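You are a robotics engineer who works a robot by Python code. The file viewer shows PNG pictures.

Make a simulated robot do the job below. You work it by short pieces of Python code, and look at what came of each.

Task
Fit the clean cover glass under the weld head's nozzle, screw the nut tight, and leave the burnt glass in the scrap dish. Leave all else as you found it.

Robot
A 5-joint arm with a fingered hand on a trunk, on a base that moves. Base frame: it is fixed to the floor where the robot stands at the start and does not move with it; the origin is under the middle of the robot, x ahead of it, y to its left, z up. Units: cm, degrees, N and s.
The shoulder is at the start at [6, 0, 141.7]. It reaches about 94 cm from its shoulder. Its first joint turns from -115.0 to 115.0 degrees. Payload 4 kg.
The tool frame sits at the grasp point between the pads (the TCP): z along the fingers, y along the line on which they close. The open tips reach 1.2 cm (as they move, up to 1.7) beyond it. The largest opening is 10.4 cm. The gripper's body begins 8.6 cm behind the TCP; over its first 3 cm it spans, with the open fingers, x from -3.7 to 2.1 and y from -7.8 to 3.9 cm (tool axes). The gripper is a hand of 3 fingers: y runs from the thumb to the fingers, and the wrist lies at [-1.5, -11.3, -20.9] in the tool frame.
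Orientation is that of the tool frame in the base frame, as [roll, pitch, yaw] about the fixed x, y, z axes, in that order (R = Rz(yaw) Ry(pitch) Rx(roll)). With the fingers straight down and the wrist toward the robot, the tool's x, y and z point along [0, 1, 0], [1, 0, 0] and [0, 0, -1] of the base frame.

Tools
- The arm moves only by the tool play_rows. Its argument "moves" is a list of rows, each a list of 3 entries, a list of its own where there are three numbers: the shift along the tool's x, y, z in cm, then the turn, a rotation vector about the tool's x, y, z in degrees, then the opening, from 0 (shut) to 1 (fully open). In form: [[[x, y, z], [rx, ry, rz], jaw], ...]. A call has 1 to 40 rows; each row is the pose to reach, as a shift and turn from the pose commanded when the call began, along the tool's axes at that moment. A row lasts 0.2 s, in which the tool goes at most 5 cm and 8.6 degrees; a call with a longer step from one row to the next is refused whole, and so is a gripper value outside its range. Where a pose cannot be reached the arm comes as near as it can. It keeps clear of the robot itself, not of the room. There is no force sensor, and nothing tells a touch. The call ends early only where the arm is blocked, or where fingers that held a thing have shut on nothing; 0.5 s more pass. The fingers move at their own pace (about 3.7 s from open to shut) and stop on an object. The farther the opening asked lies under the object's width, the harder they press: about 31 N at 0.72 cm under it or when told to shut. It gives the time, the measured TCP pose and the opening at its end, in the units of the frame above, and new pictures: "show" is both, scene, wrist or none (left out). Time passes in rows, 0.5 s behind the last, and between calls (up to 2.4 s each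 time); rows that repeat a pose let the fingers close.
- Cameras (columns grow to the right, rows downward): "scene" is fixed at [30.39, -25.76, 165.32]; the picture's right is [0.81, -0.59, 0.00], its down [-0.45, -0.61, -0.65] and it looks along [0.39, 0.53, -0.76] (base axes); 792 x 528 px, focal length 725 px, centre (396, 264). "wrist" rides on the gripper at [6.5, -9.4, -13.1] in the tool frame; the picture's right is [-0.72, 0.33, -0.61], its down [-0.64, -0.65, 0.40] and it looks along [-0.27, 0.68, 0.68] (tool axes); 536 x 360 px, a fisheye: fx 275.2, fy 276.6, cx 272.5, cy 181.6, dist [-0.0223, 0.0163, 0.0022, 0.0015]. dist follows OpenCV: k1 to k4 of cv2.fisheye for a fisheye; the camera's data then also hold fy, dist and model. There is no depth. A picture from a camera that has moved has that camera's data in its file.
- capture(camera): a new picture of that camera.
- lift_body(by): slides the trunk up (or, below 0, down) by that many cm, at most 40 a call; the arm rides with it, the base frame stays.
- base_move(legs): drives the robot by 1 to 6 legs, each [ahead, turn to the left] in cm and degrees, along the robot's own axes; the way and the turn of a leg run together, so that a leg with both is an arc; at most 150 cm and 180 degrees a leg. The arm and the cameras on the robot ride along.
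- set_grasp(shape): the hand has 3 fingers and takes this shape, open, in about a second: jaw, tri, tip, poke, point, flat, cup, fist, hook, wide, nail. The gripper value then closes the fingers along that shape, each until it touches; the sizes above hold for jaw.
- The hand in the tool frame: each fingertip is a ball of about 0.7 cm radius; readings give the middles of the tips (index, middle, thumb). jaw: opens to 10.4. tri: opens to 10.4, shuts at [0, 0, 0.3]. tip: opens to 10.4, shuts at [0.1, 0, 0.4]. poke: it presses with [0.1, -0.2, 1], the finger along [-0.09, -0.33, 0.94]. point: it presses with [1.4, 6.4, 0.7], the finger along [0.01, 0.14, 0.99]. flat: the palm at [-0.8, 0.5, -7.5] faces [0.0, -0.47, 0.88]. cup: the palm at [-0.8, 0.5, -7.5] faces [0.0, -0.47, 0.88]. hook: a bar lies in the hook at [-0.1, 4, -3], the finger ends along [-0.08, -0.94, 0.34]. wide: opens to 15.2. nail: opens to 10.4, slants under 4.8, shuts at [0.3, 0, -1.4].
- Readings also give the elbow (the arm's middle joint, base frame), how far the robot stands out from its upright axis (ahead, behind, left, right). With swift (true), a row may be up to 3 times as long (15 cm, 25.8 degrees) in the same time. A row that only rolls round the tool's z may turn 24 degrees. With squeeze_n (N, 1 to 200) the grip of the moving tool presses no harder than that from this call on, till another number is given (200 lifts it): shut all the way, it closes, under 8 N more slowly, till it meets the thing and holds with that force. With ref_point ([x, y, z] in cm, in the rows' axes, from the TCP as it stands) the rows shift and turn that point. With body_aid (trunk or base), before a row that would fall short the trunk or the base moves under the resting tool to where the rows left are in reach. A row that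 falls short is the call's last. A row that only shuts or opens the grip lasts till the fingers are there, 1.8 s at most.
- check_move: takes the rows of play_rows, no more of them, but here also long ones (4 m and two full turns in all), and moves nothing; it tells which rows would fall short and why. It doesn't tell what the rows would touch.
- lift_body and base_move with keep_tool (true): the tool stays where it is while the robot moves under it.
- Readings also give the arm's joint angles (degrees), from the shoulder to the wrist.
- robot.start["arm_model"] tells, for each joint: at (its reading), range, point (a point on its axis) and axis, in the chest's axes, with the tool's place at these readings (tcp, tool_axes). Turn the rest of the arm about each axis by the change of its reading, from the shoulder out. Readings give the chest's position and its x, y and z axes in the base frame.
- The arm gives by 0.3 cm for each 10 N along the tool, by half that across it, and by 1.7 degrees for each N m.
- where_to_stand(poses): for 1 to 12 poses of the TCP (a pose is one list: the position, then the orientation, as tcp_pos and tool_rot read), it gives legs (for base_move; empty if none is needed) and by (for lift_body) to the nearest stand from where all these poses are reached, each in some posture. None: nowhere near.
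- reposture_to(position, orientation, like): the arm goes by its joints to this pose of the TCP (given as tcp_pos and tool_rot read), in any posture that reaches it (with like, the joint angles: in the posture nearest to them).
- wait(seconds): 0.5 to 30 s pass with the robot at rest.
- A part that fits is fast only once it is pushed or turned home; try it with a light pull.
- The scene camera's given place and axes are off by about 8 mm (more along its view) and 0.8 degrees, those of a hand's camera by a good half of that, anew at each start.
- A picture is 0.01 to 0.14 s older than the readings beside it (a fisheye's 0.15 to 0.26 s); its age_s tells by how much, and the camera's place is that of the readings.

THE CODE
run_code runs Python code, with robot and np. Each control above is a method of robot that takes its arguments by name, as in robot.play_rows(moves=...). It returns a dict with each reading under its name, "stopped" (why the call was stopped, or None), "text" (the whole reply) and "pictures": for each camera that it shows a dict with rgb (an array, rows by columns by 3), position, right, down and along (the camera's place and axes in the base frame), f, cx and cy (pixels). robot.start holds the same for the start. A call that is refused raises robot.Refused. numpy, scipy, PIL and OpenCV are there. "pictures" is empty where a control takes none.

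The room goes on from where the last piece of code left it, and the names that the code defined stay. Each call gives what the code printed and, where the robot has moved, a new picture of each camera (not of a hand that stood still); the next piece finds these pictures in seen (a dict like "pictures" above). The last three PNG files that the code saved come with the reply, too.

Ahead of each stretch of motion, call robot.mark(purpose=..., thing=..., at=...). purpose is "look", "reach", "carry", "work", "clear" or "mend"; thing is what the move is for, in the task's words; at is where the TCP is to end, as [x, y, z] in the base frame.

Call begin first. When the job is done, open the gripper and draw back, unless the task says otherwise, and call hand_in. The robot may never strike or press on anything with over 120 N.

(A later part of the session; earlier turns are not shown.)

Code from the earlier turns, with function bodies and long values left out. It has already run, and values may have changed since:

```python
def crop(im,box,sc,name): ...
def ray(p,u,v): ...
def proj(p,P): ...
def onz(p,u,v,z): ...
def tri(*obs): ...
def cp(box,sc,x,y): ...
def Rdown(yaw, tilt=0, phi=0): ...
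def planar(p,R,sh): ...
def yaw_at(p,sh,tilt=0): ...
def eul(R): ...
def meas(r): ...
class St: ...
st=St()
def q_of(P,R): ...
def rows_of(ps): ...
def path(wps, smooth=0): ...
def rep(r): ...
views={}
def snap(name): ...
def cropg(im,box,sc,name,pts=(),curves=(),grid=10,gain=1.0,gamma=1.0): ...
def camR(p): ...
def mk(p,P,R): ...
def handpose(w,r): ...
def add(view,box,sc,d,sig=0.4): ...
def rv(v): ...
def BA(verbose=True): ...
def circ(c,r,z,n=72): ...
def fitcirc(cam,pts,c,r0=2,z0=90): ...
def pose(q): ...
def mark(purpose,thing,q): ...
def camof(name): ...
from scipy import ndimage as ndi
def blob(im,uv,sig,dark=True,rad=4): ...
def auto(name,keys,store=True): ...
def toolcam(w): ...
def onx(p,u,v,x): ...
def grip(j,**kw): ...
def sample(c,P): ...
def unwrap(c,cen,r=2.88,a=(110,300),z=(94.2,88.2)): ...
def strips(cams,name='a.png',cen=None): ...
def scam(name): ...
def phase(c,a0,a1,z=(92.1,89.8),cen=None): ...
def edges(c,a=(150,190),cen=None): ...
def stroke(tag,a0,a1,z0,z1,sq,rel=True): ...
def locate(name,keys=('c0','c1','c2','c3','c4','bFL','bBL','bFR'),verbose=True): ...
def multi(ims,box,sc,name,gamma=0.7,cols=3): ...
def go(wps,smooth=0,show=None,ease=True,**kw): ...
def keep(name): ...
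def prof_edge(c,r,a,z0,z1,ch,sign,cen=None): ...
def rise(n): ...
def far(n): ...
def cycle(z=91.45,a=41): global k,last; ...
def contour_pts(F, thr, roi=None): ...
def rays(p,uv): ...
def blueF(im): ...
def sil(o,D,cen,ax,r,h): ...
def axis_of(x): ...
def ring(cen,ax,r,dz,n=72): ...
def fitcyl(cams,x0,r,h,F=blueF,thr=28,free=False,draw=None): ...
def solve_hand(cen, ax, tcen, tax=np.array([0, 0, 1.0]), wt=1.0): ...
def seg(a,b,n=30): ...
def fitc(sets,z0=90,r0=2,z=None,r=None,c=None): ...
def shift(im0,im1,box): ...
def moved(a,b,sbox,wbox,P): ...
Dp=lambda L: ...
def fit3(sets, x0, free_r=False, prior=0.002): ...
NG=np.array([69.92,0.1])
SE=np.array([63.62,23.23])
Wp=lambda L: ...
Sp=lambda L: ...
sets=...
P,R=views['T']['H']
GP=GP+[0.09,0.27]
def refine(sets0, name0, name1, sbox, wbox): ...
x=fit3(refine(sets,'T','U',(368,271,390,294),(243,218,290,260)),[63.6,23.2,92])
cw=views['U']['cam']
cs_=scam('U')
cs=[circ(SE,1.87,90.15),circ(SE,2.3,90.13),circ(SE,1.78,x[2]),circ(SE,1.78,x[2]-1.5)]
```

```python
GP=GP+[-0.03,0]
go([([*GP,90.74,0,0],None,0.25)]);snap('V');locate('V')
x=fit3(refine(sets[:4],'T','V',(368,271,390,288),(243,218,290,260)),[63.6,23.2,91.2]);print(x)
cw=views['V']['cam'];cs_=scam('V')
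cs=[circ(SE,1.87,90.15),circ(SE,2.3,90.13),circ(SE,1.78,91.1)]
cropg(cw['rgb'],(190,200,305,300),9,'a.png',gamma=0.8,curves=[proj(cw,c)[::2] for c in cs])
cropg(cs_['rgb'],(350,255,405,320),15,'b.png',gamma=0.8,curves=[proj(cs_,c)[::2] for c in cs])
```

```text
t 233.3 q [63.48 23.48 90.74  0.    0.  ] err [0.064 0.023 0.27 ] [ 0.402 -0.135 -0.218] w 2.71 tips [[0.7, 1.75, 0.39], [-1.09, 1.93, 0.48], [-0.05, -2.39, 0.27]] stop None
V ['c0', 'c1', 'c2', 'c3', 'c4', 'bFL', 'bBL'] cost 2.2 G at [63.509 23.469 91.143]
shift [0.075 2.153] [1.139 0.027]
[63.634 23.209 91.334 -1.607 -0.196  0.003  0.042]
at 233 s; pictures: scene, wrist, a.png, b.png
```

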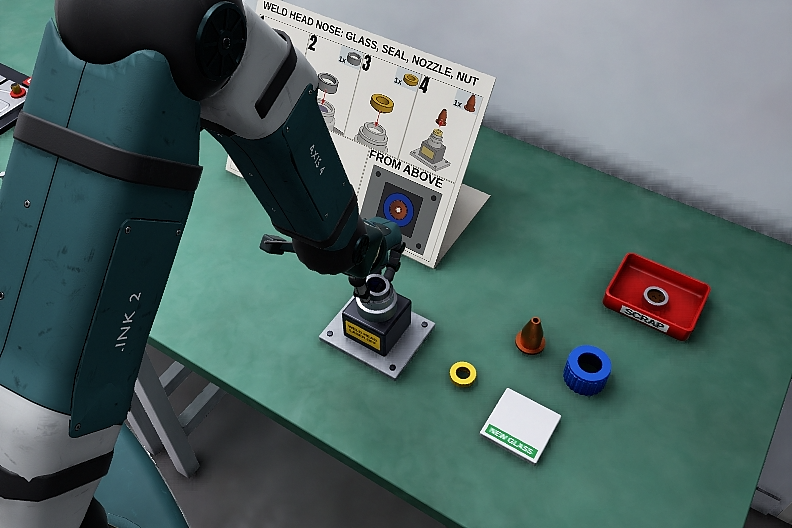

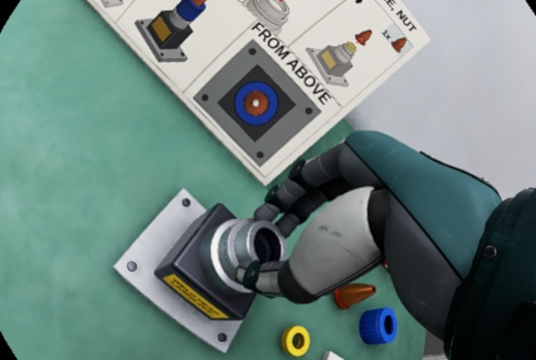

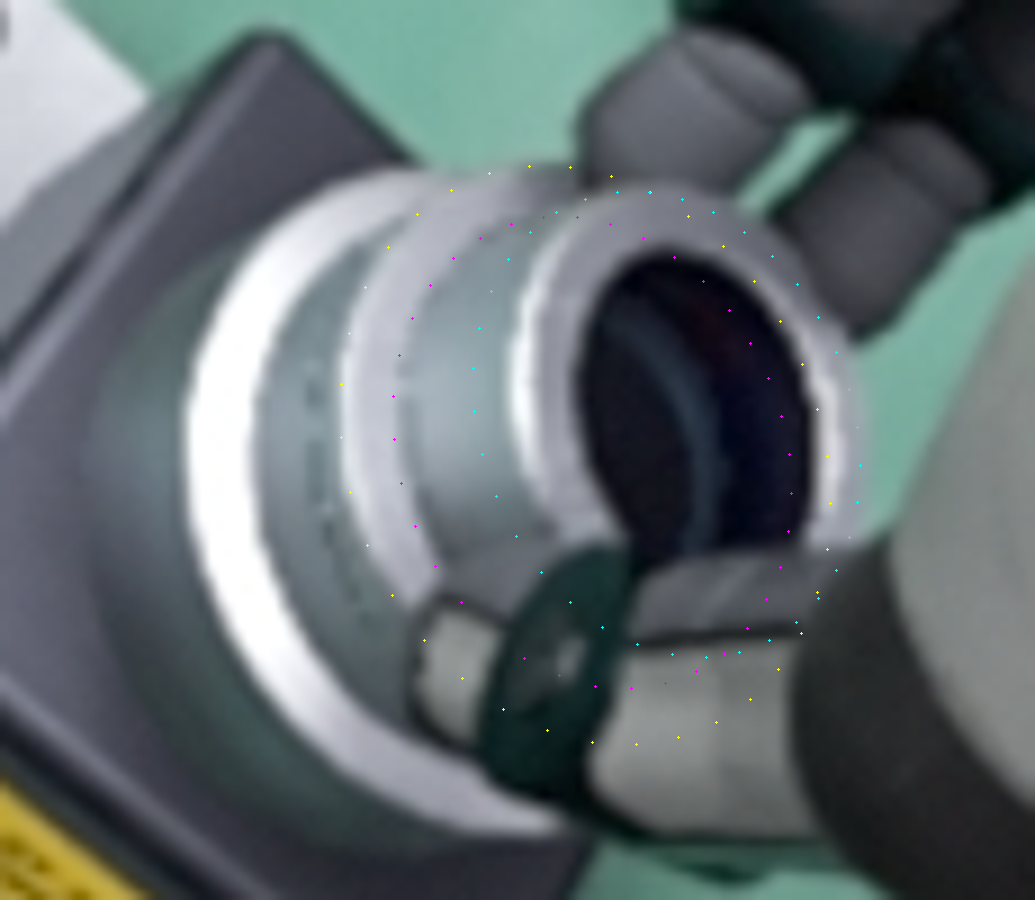

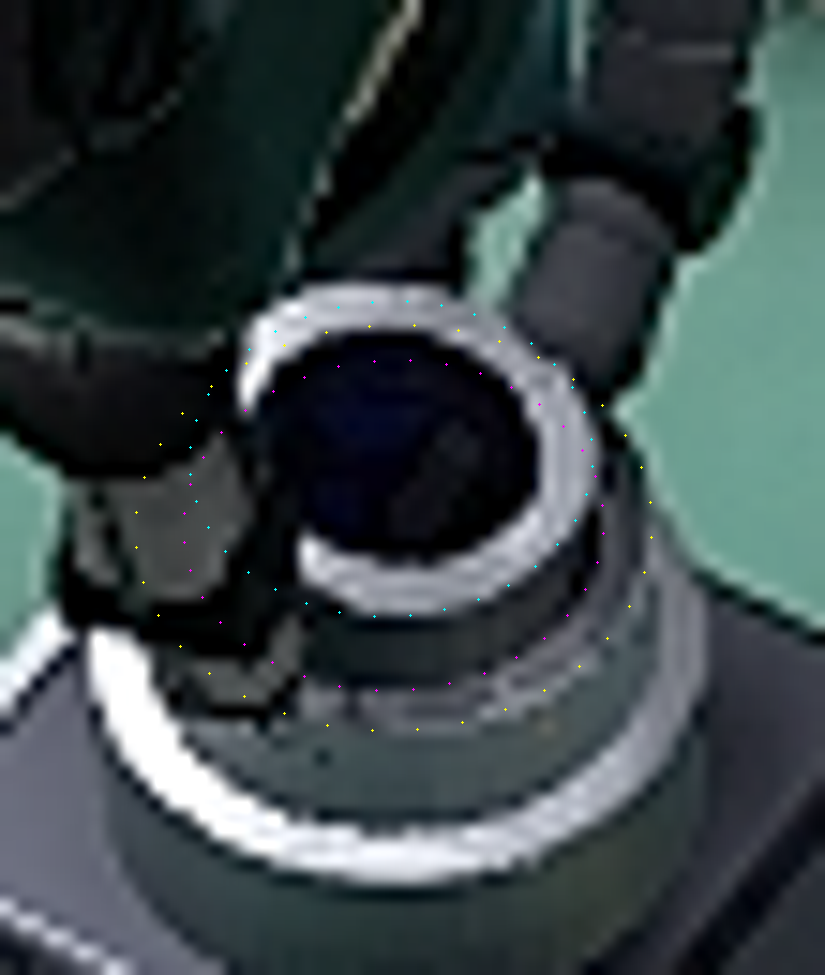

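```python
setsV=[(cw,Wp([(670,247),(615,272),(587,325),(577,390),(590,465),(625,530),(808,535),(812,455),(797,365),(762,300),(715,258)]),1.27,0),
(cs_,Sp([(258,390),(310,343),(385,328),(470,350),(525,410),(538,470),(500,535),(405,565),(315,540)]),1.27,0),
(cw,Wp([(640,185),(575,210),(528,275),(508,370),(517,465),(545,525),(868,520),(868,420),(840,335),(775,240),(715,198)]),1.78,0),
(cs_,Sp([(255,325),(320,288),(390,283),(480,305),(560,370),(595,460),(570,540),(495,598),(400,617),(305,592)]),1.78,0)]
x=fit3(setsV,[63.6,23.2,91.3]);print(x,'bottom',x[:3]-1.4*axis_of(x[3:5]))
```

```text
[63.609 23.161 91.341  3.552 -6.116  0.002  0.044] bottom [63.522 23.31  89.951]
at 233 s; pictures: none, as the robot has not moved
```

```python
tx=np.array([-0.435,0.9]);ty=np.array([0.9,0.435])
mark("mend","clean cover glass",[*GP,90.75,6])
go([([*GP,91.05,0,0],None,0.35),([*(GP-0.13*tx+0.03*ty),91.05,0,0],None,0.3)]);snap('W');locate('W')
x=fit3(refine(setsV,'V','W',(368,273,390,292),(246,218,290,260)),[63.6,23.2,91.4]);print(x,'bottom',x[:3]-1.4*axis_of(x[3:5]))
def look(n,cs,wb=(190,200,305,300),sb=(350,255,405,320)):
    global cw,cs_
    cw=views[n]['cam'];cs_=scam(n)
    cropg(cw['rgb'],wb,9,'a.png',gamma=0.8,curves=[proj(cw,c)[::2] for c in cs])
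    cropg(cs_['rgb'],sb,15,'b.png',gamma=0.8,curves=[proj(cs_,c)[::2] for c in cs])
look('W',[circ(SE,1.87,90.15),circ(SE,2.3,90.13),ring(x[:3],axis_of(x[3:5]),1.78,0)])
```

```text
t 234.0 q [63.564 23.376 91.05   0.     0.   ] err [-0.     0.047  0.05 ] [ 0.134 -0.045 -0.067] w 2.71 tips [[0.7, 1.75, 0.39], [-1.09, 1.93, 0.48], [-0.05, -2.39, 0.27]] stop None
W ['c0', 'c1', 'c2', 'c3', 'c4', 'bFL', 'bBL'] cost 1.5 G at [63.596 23.45  91.157]
shift [0.889 0.08 ] [-0.516  0.291]
[63.733 23.138 91.252  3.409 -6.029  0.003  0.044] bottom [63.651 23.285 89.862]
at 234 s; pictures: scene, wrist, a.png, b.png
```

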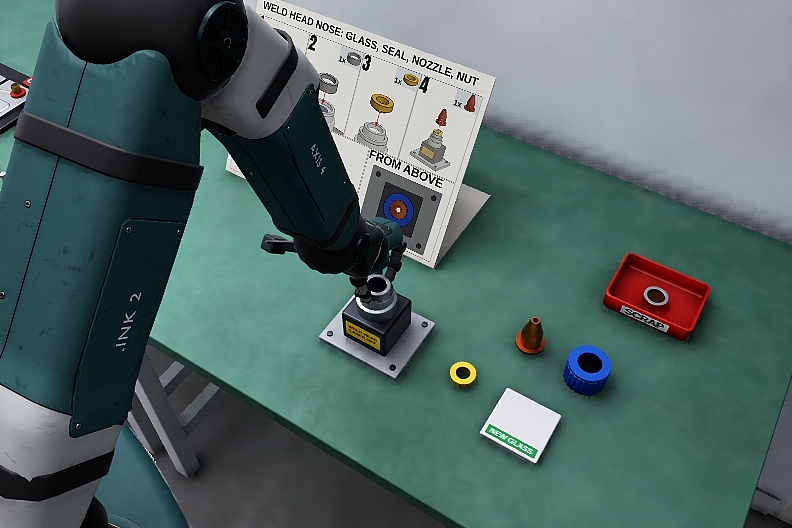

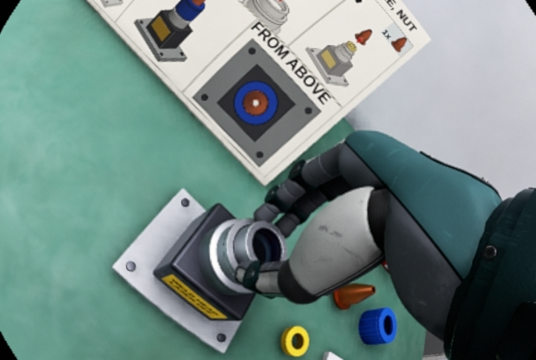

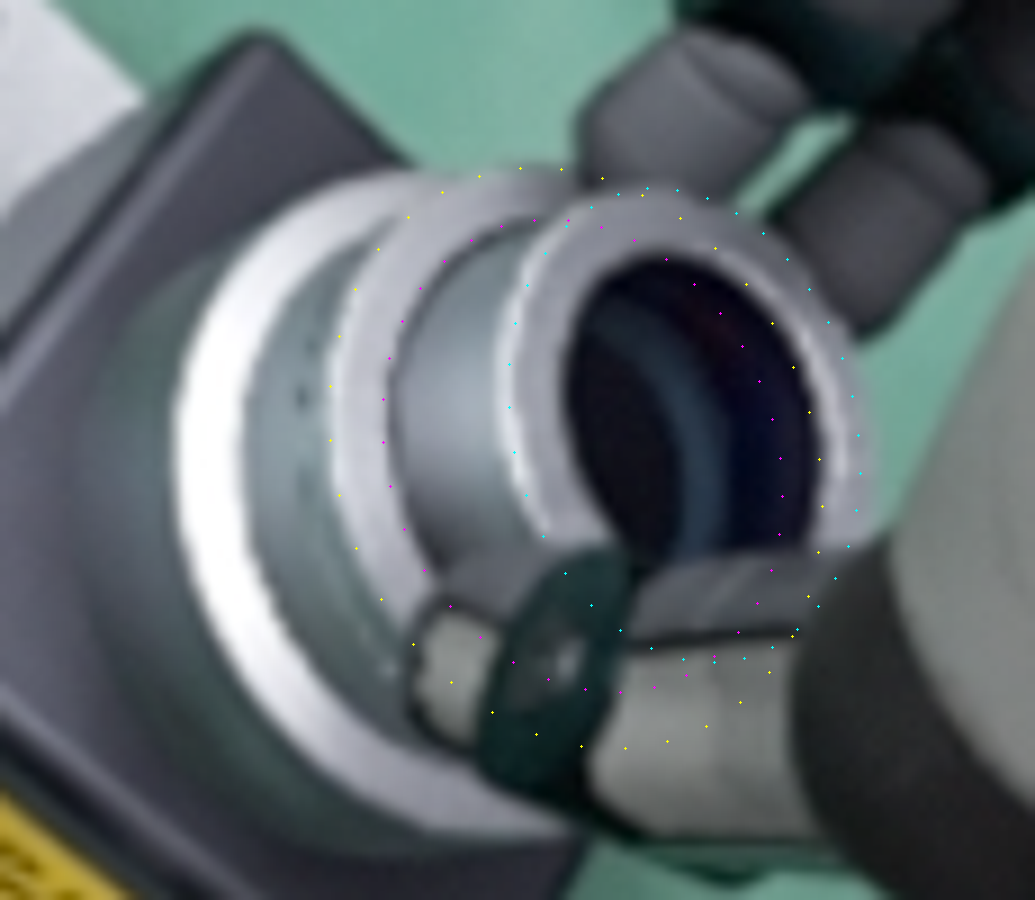

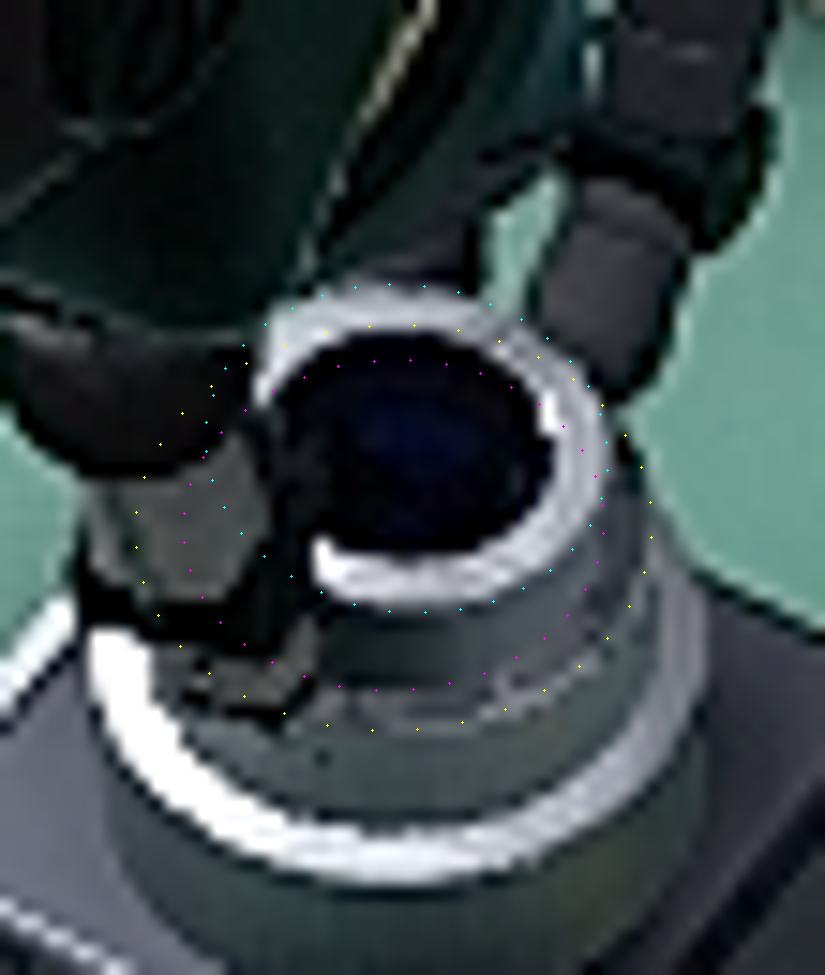

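```python
mark("carry","clean cover glass",[63.51,23.38,90.85,0])
go([([63.51,23.38,90.85,0,0],None,0.3)]);snap('X');locate('X')
mark("clear","clean cover glass",[63.51,23.38,94,0])
grip(0.48);snap('Y');locate('Y')
look('Y',[circ(SE,1.87,90.15),circ(SE,2.3,90.13),circ(SE,1.78,91.1),circ(SE,1.27,91.1)])
```

```text
t 234.6 q [63.51 23.38 90.85  0.    0.  ] err [0.014 0.043 0.23 ] [ 0.268 -0.314 -0.099] w 2.71 tips [[0.7, 1.75, 0.39], [-1.09, 1.93, 0.48], [-0.05, -2.39, 0.27]] stop None
X ['c0', 'c1', 'c2', 'c3', 'c4', 'bFL', 'bBL'] cost 1.8 G at [63.63  23.369 91.102]
t 235.9 q [63.51 23.38 90.85  0.    0.  ] err [-0.036  0.083 -0.   ] [ 0.224 -0.    -0.099] w 5.07 tips [[0.65, 3.19, 0.32], [-1.08, 3.36, 0.4], [-0.01, -3.25, 0.33]] stop None
Y ['c0', 'c1', 'c2', 'c3', 'c4', 'bFL', 'bBL'] cost 1.7 G at [63.486 23.366 90.918]
at 236 s; pictures: scene, wrist, a.png, b.png
```

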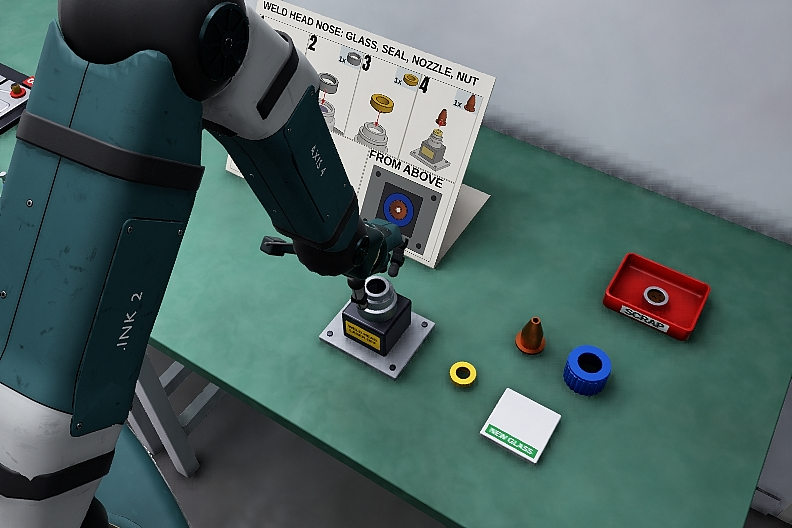

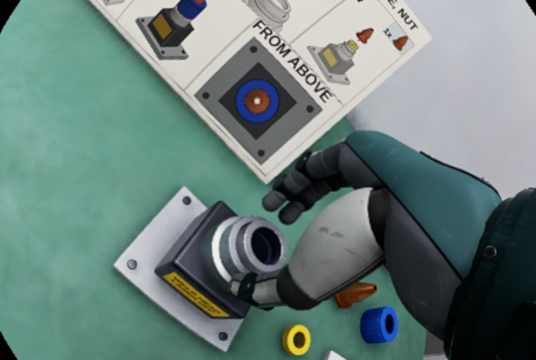

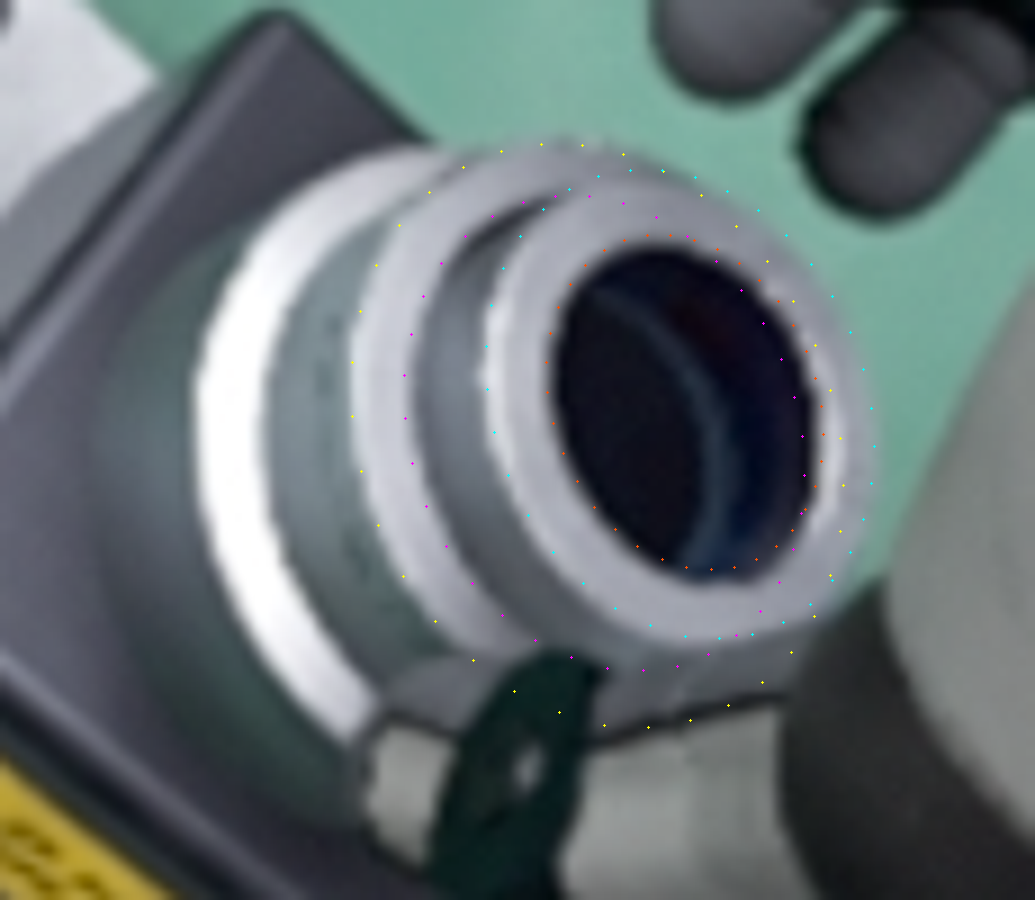

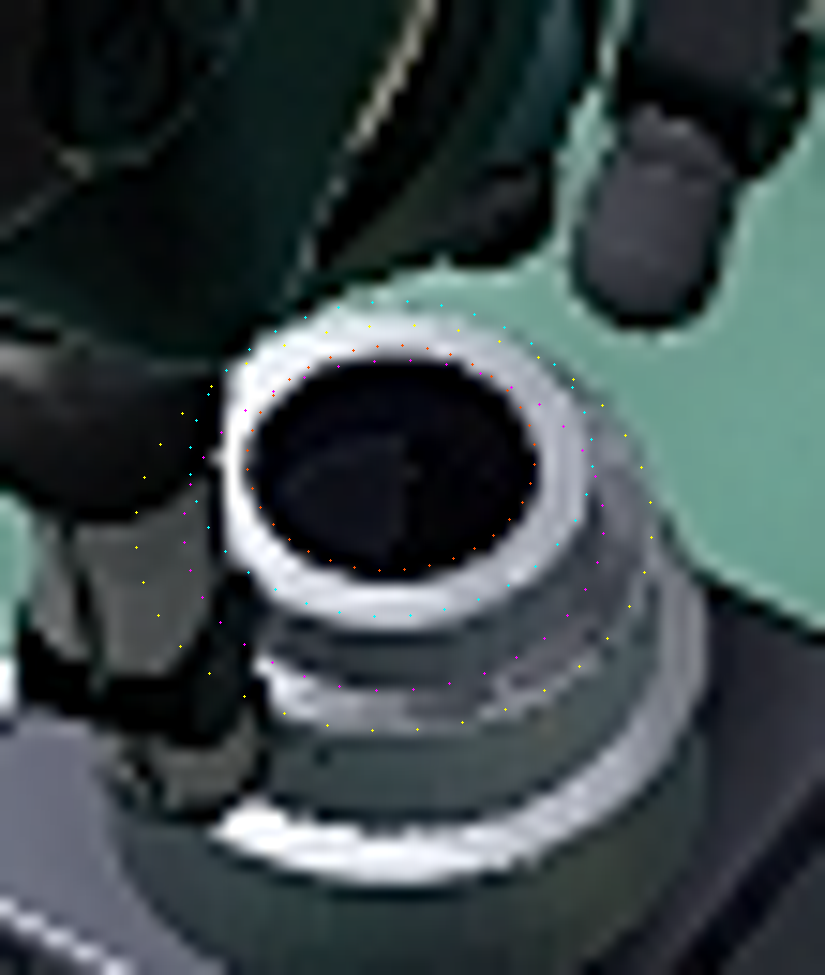

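```python
def edgefit(cams,x0,r,F,sign,span=0.25,free_r=True,minval=12,tilt=0.002,skip=None,ret=False):
    # snap a circle to radial colour edges in several views; sign: F rises (+1) or falls (-1) outward
    x=np.r_[x0,[0]*(6-len(x0))].astype(float)
    for it in range(3):
        sets_=[];ax=axis_of(x[3:5]);rs=r+x[5]+np.arange(-span,span+1e-6,0.01)*(1 if it==0 else 0.7)
        Q=np.stack([ring(x[:3],ax,q_,0,60) for q_ in rs],1)
        for c in cams:
            v=F(sample(c,Q));d=ndi.gaussian_filter1d(v,3,axis=1,order=1,mode='nearest')*sign;i=d.argmax(1)
            ok=(i>3)&(i<len(rs)-4)&((v[:,-6:].mean(1)-v[:,:6].mean(1))*sign>minval);uv=proj(c,Q[np.arange(60),i])
            if skip: ok&=~skip(c,uv)
            if ok.sum()>2: sets_.append((c,uv[ok],r,0))
        y=fit3(sets_,x[:3],free_r,tilt);x=y[:6]
    return (y,sets_) if ret else y
grey=lambda a:a.mean(-1)
for n in 'NY': print(n,edgefit([views[n]['cam'],scam(n)],[63.55,23.2,91.05],1.27,grey,1,minval=50))
GL=edgefit([views['Y']['cam'],scam('Y')],[63.55,23.2,91.05],1.27,grey,1,minval=50)
```

```text
N [63.508 23.179 91.049  1.741 -0.991  0.026  0.016]
Y [63.58  23.15  91.071  1.904 -1.125  0.03   0.021]
at 236 s; pictures: none, as the robot has not moved
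```

```python
yel=lambda a:(a[...,0]+a[...,1])/2-a[...,2]
for n in['M','S1']: print(n,edgefit([camof(n),scam('Y')],[68.6,10.35,81.25],1.0,yel,1,minval=50,span=0.4))
print('H',edgefit([views['H']['cam'],scam('H')],[63.55,23.25,91.95],1.0,yel,1,minval=50))
for n in 'HIJM': print(n,'tool',edgefit([toolcam(views[n]['w'])],[-0.3,0.1,0.1],1.0,yel,1,minval=50,span=0.4,free_r=False,tilt=0.02))
SP=np.array([68.48,10.48])
mark("reach","seal",[*SP,80.93,0])
go([([63.51,23.38,94.5,0,0],None,1.9),([65.5,18,95,0,0],None,3),([68.1,11.2,90,0,0],None,3.5),([*SP,84.5,0,0],None,2.8),([*SP,80.93,0,0],0.46,1.2)],smooth=1);snap('Z')
print('tool',edgefit([toolcam(views['Z']['w'])],[-0.3,0.1,0.1],1.0,yel,1,minval=50,span=0.4,free_r=False,tilt=0.02))
multi([views[n]['w']['rgb'] for n in['H','I','Z']],(215,195,305,295),4,'b.png',gamma=0.8)
```

```text
M [68.604 10.203 81.438  1.479 -1.37  -0.041  0.023]
S1 [68.426  9.979 81.956 -0.157 -4.271 -0.083  0.042]
H [63.517 23.226 92.004  1.759 -2.671 -0.043  0.035]
H tool [-0.68   0.747  0.929  0.223 -2.198 -0.     0.022]
I tool [-0.599  0.529  0.404 -1.344 -4.775 -0.     0.028]
J tool [-0.423  0.243  0.156 -1.577 -1.763 -0.     0.027]
M tool [-0.766  0.58   0.826 -0.071 -0.34  -0.     0.019]
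t 238.9 q [68.48 10.48 80.93  0.    0.  ] err [ 0.032  0.082 -0.08 ] [ 0.172 -0.375 -0.088] w 4.81 tips [[0.57, 3.04, 0.42], [-1.11, 3.17, 0.39], [-0.01, -3.14, 0.26]] stop None
tool [-0.781  0.613  0.654  2.475  0.376 -0.     0.02 ]
at 239 s; pictures: scene, wrist, b.png
```

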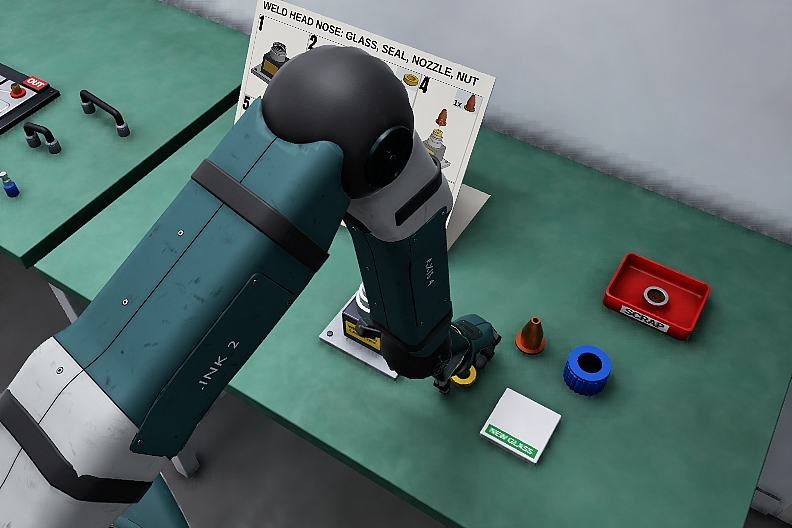

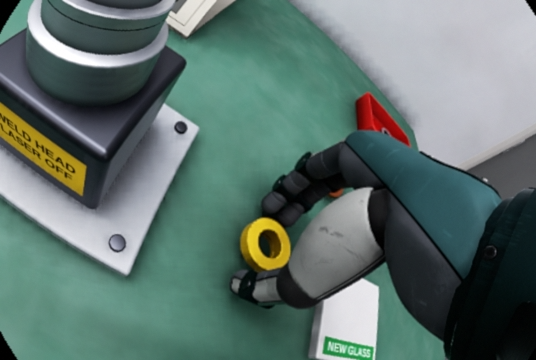

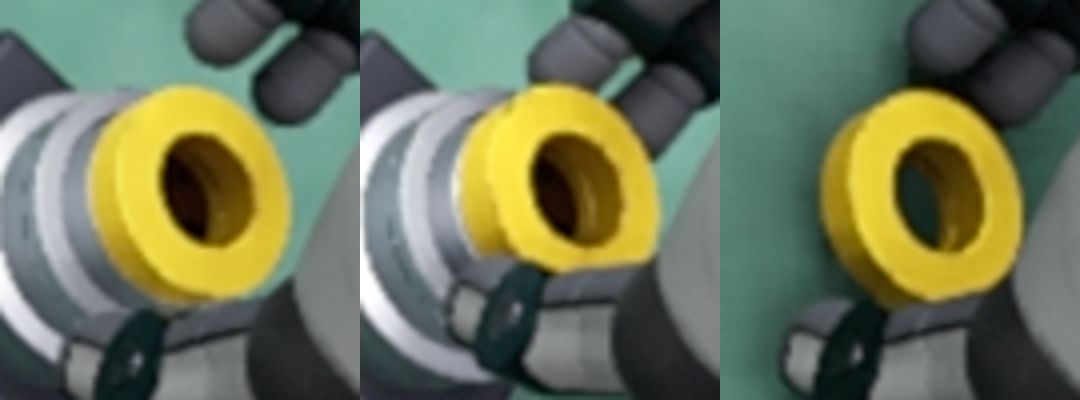

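```python
grip(0.0,squeeze_n=6);snap('Z2')
assert 2.6<st.last['gripper_width']<3.5
SG=np.array([63.36,23.24])
mark("carry","seal",[*SG,91.5,0])
go([([*SP,82.1,0,0],None,0.6),([*SP,88,0,0],None,2.4),([67.5,13,94.5,0,0],None,3.3),([64,21.5,95.2,0,0],None,3.1),([*SG,94,0,0],None,1.5),([*SG,92.45,0,0],None,0.8)],smooth=1);snap('a1');locate('a1')
def sealpose(n,z):
    cams=[views[n]['cam'],scam(n)]
    y=edgefit(cams,[63.58,23.15,z],0.97,yel,1,minval=50,span=0.35);print('seal',y);return y
x=sealpose('a1',92.95)
look('a1',[circ(GL,1.78,91.07),circ(SE,2.3,90.13),ring(x[:3],axis_of(x[3:5]),1.8,0),ring(x[:3],axis_of(x[3:5]),1.8,-0.8),ring(x[:3],axis_of(x[3:5]),0.98,0)])
```

```text
t 240.3 q [68.48 10.48 80.93  0.    0.  ] err [ 0.032  0.092 -0.08 ] [ 0.153 -0.277 -0.088] w 2.96 tips [[0.6, 2.0, 0.35], [-1.08, 2.14, 0.38], [-0.02, -2.4, 0.33]] stop None
t 244.0 q [63.36 23.24 92.45  0.    0.  ] err [-0.137  0.093  0.01 ] [ 0.044 -0.09  -0.031] w 2.95 tips [[0.6, 2.0, 0.35], [-1.17, 2.17, 0.39], [0.01, -2.39, 0.27]] stop None
a1 ['c0', 'c1', 'c2', 'c3', 'c4', 'bFL', 'bBL'] cost 1.2 G at [63.295 23.294 92.567]
seal [63.509 22.965 92.859  3.     0.095  0.004  0.04 ]
at 244 s; pictures: scene, wrist, a.png, b.png
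```

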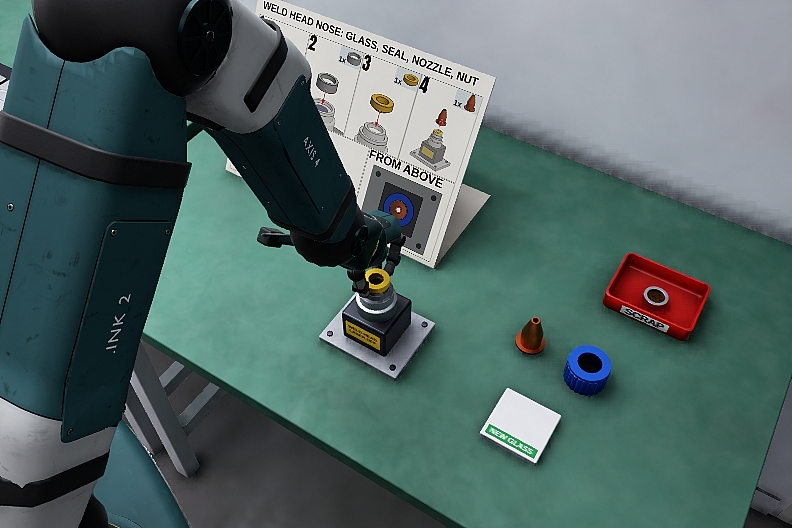

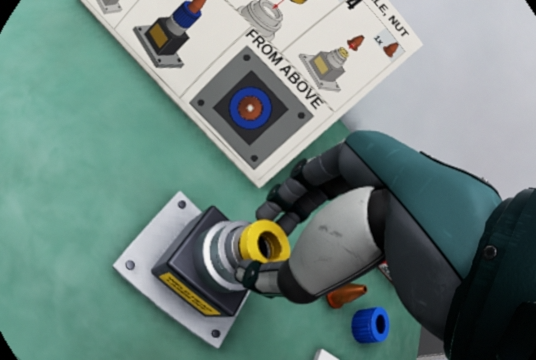

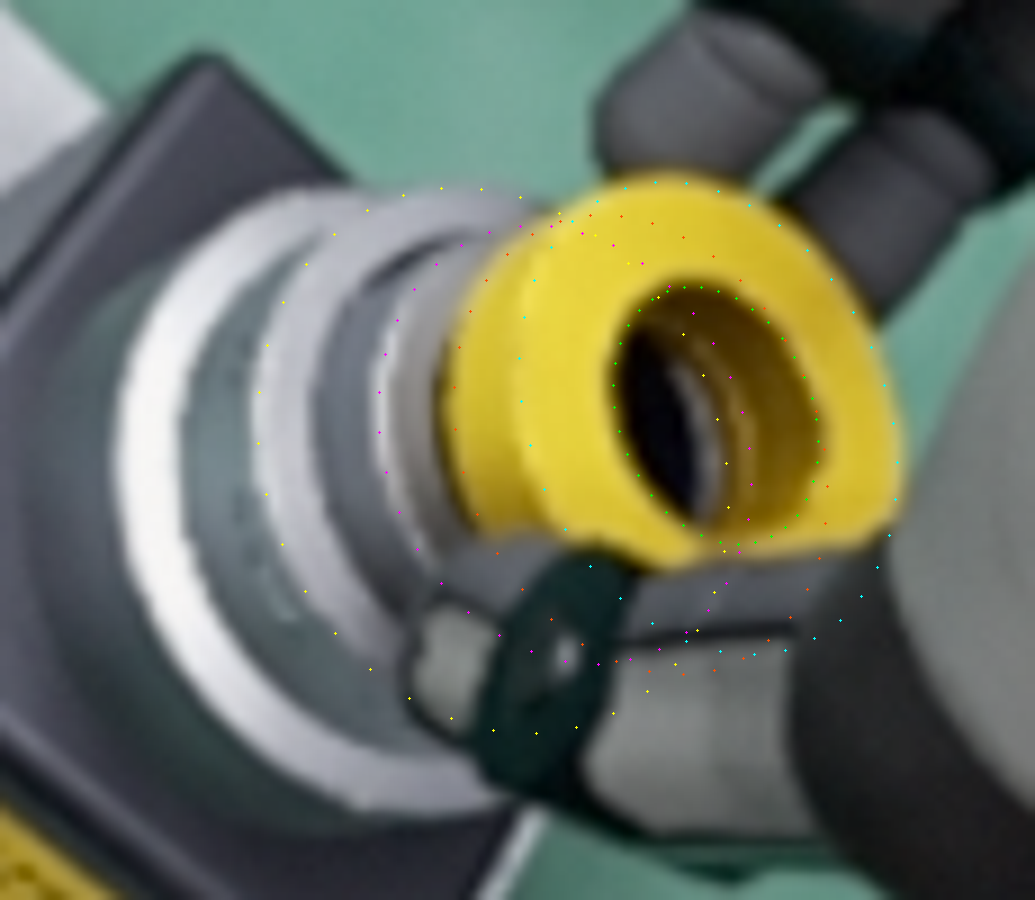

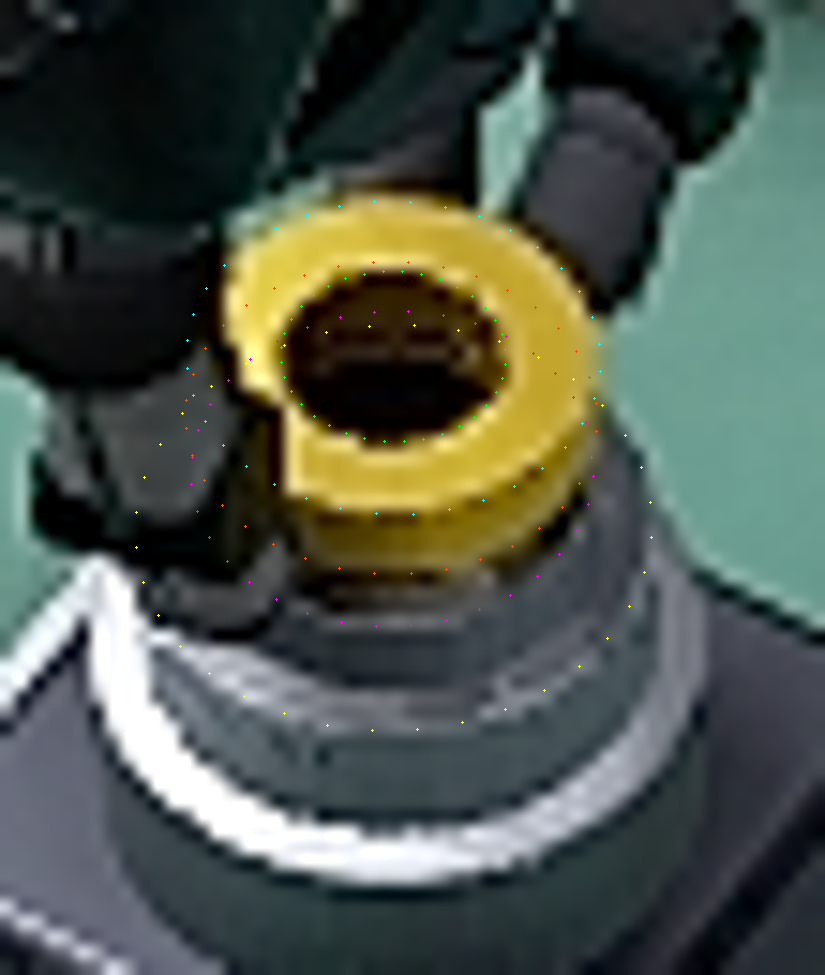

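```python
sealsets=[(cw,Wp([(690,278),(640,295),(612,345),(608,400),(632,470),(680,520),(790,520),(826,450),(812,370),(765,303)]),1.0,0),
(cs_,Sp([(392,267),(320,288),(280,350),(320,425),(392,447),(470,422),(510,360),(472,293)]),1.0,0),
(cw,Wp([(680,172),(610,185),(545,245),(520,350),(530,450),(560,525),(895,515),(905,430),(880,335),(820,240),(750,188)]),1.84,0),
(cs_,Sp([(240,250),(310,207),(395,194),(490,216),(565,275),(598,360),(565,440),(490,493),(395,512),(300,492)]),1.84,0)]
for ss in(sealsets,sealsets[:2],sealsets[2:]): print(fit3(ss,[63.5,23,92.9],True))
print('neck',fitc([(cw,Wp([(450,184),(370,205),(300,265),(260,350),(254,440),(275,540),(335,635)])),(cs_,Sp([(250,700),(330,727),(420,731),(510,712),(590,660),(645,580),(650,510),(625,440)]))],90))
print('shoulder',fitc([(cw,Wp([(340,187),(255,207),(175,275),(127,370),(114,480),(142,600),(208,708),(295,780),(400,814),(480,810)])),(cs_,Sp([(87,620),(92,700),(135,785),(240,855),(390,886),(540,855),(650,780),(705,660)]))],89))
```

```text
[63.54  23.002 92.868  1.001  0.901 -0.011  0.039]
[63.554 22.995 92.831  0.023  0.546  0.007  0.022]
[63.558 23.015 92.867 -0.112 -0.044 -0.052  0.03 ]
neck [63.667 23.278 89.997  2.291  0.011]
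shoulder [63.595 23.215 88.572  2.807  0.014]
at 244 s; pictures: none, as the robot has not moved
```

```python
SG=SG+[0.02,0.15]
go([([*SG,92.05,0,0],None,0.3)]);snap('a2');locate('a2')
x=fit3(refine(sealsets,'a1','a2',(370,267,391,290),(250,218,292,256)),[63.6,23.2,92.4]);print(x)
d=GL[:2]-x[:2];print(d)
if np.linalg.norm(d)<0.09:
    SG=SG+d*0.7
    go([([*SG,91.5,0,0],None,0.2)]);snap('a3');locate('a3')
    x=fit3(refine(sealsets,'a1','a3',(370,267,391,290),(250,218,292,256)),[63.6,23.2,92]);print(x)
    look('a3',[circ(GL,1.8,91.07),circ(SE,2.3,90.13),circ(GL,1.8,91.92),circ(GL,1.0,91.92)])
```

```text
t 244.7 q [63.38 23.39 92.05  0.    0.  ] err [-0.166 -0.027 -0.01 ] [ 0.179  0.089 -0.076] w 2.95 tips [[0.6, 2.0, 0.35], [-1.17, 2.17, 0.39], [0.01, -2.39, 0.27]] stop None
a2 ['c0', 'c1', 'c2', 'c3', 'c4', 'bFL', 'bBL'] cost 2.6 G at [63.217 23.38  92.283]
shift [-0.72   0.935] [ 0.026 -0.004]
[63.459 23.097 92.608  1.765  0.742 -0.001  0.033]
[0.121 0.053]
at 245 s; pictures: scene, wrist
```

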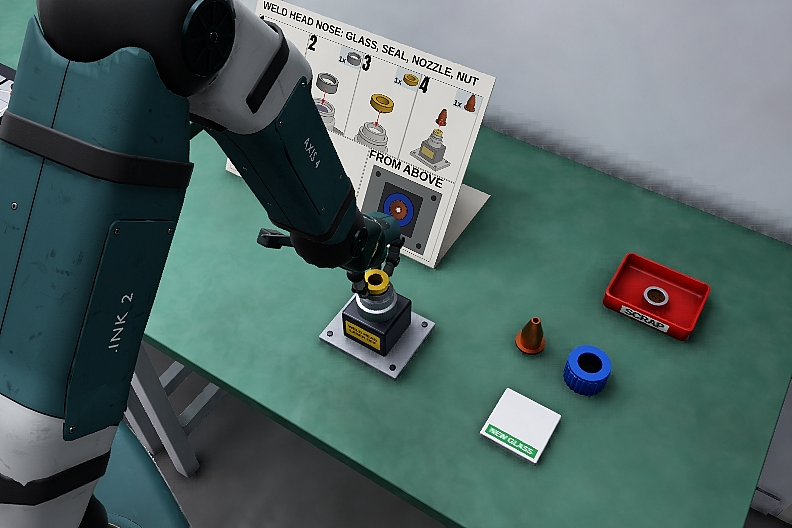

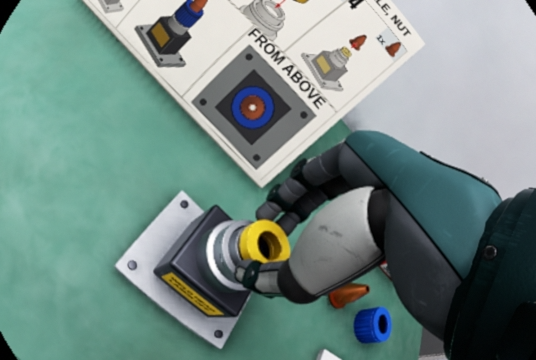

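```python
SG=SG+d*0.85
go([([*SG,91.87,0,0],None,0.3)]);snap('a2');locate('a2')
x=fit3(refine(sealsets,'a1','a2',(370,267,391,290),(250,218,292,256)),[63.6,23.2,92.4]);print(x)
d=GL[:2]-x[:2];print(d)
if np.linalg.norm(d)<0.1:
    SG=SG+d*0.6
    go([([*SG,91.45,0,0],None,0.2)]);snap('a3');locate('a3')
    x=fit3(refine(sealsets,'a1','a3',(370,267,391,290),(250,218,292,256)),[63.6,23.2,92]);print(x)
    look('a3',[circ(GL,1.8,91.07),circ(SE,2.3,90.13),circ(GL,1.8,91.92),circ(GL,1.0,91.92)])
```

```text
t 245.3 q [63.483 23.435 91.87   0.     0.   ] err [-0.059  0.077  0.01 ] [ 0.179  0.089 -0.07 ] w 2.95 tips [[0.6, 2.0, 0.35], [-1.17, 2.17, 0.39], [0.01, -2.39, 0.27]] stop None
a2 ['c0', 'c1', 'c2', 'c3', 'c4', 'bFL', 'bBL'] cost 2.5 G at [63.369 23.483 92.077]
shift [0.074 0.971] [ 0.032 -0.013]
[63.647 23.196 92.361  1.5    0.633 -0.001  0.032]
[-0.067 -0.046]
t 246.5 q [63.443 23.408 91.45   0.     0.   ] err [-0.099  0.105  0.08 ] [ 0.179  0.089 -0.062] w 2.98 tips [[0.6, 2.0, 0.35], [-1.17, 2.17, 0.39], [0.01, -2.39, 0.27]] stop None
a3 ['c0', 'c1', 'c2', 'c3', 'c4', 'bFL', 'bBL'] cost 1.8 G at [63.425 23.404 91.66 ]
shift [0.113 3.405] [ 0.293 -0.326]
[63.648 23.11  92.006  1.33   0.674 -0.001  0.052]
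at 246 s; pictures: scene, wrist, a.png, b.png
```

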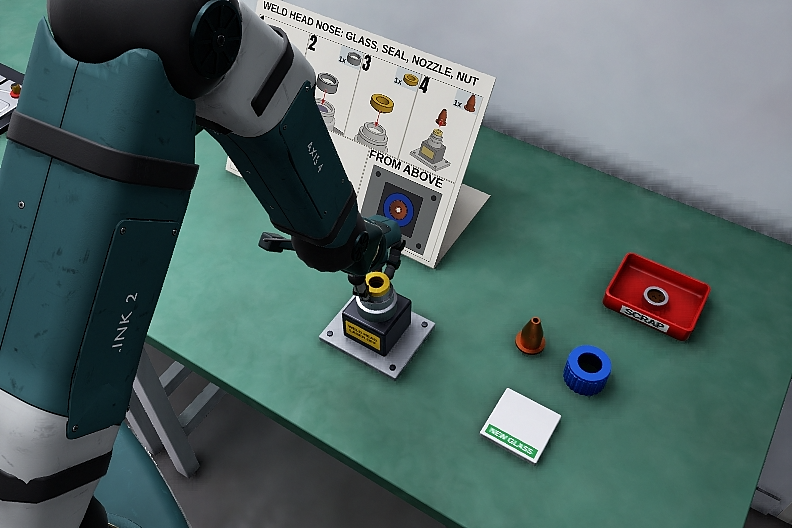

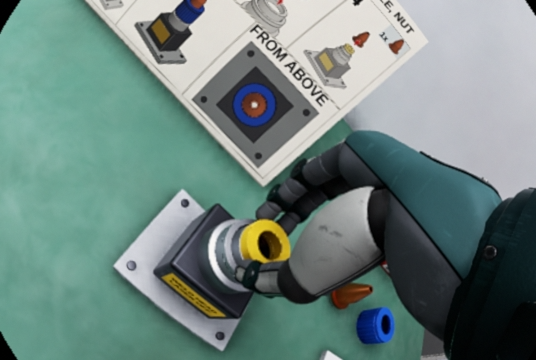

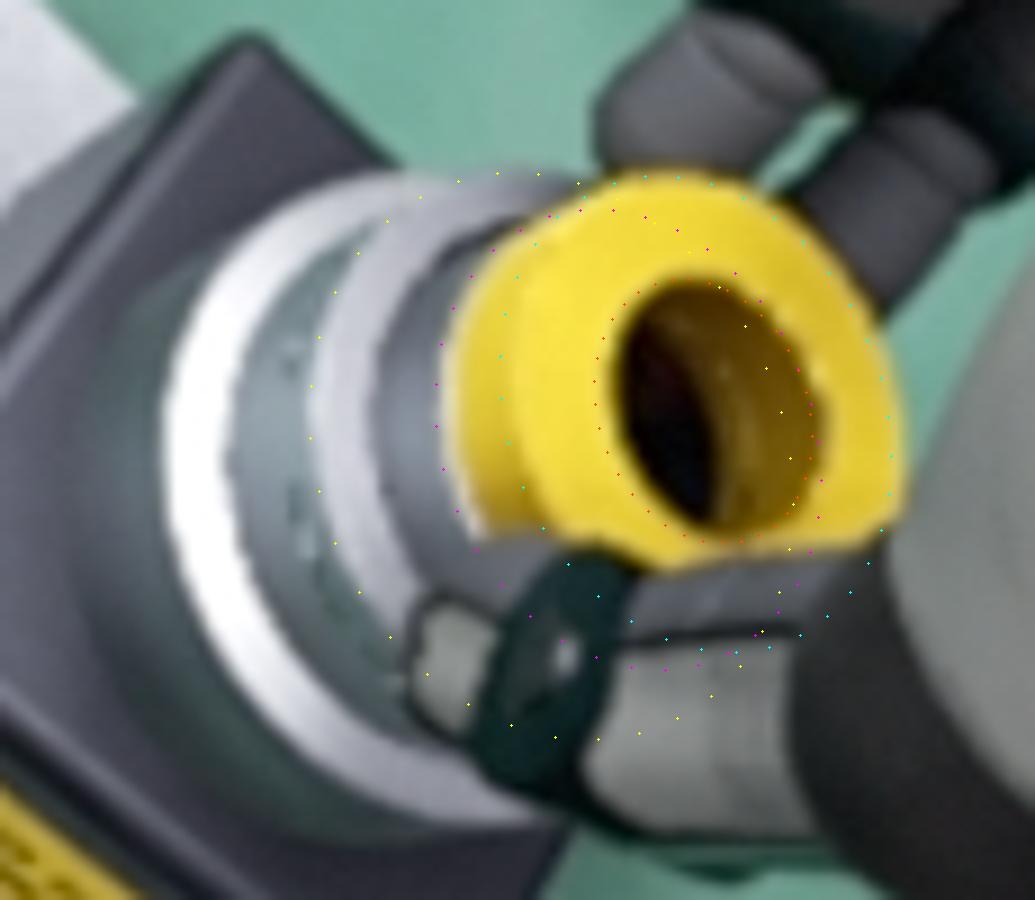

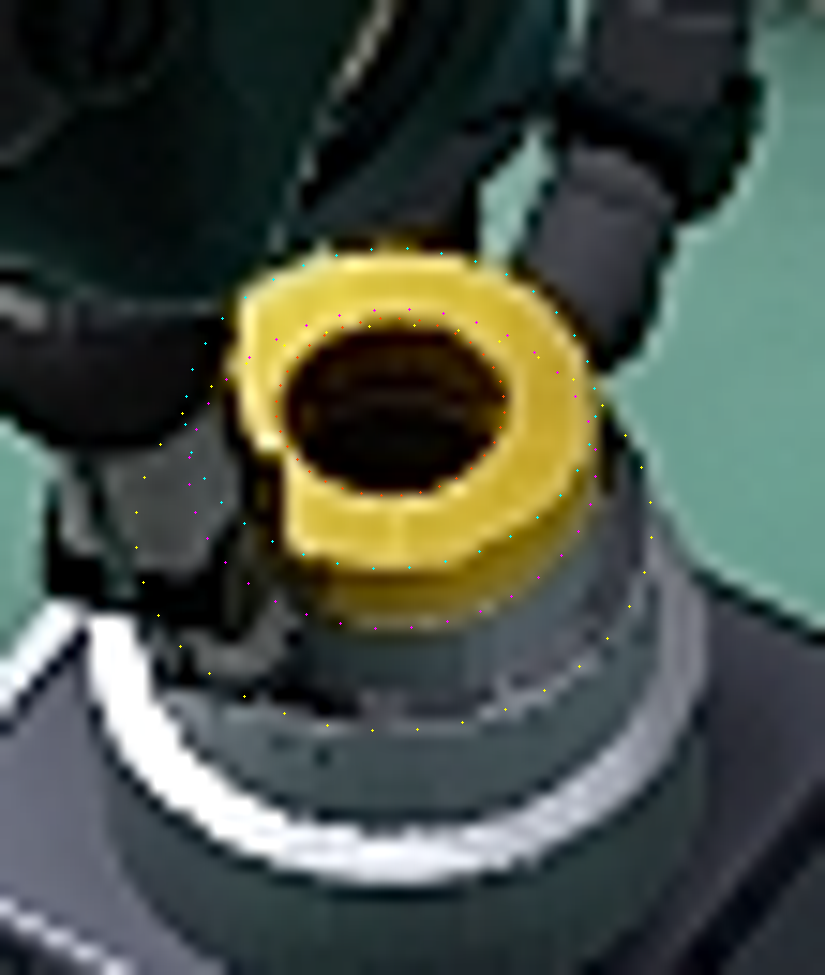

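```python
mark("clear","seal",[*SG,95,0])
grip(0.48);snap('a4');locate('a4')
SL=sealpose('a4',91.95);sealpose('H',91.95)
look('a4',[circ(GL,1.8,91.07),circ(SE,2.3,90.13),circ(SL,1.8,91.94),circ(SL,1.0,91.94)])
```

```text
t 247.6 q [63.443 23.408 91.45   0.     0.   ] err [-0.019  0.075 -0.01 ] [ 0.179  0.089 -0.062] w 4.88 tips [[0.62, 3.18, 0.37], [-1.05, 3.15, 0.37], [0.02, -3.32, 0.32]] stop None
a4 ['c0', 'c1', 'c2', 'c3', 'c4', 'bFL', 'bBL'] cost 1.4 G at [63.425 23.412 91.544]
seal [63.593 23.057 91.995  1.816 -1.076 -0.01   0.033]
seal [63.515 23.224 92.007  1.768 -2.521 -0.012  0.036]
at 248 s; pictures: scene, wrist, a.png, b.png
```

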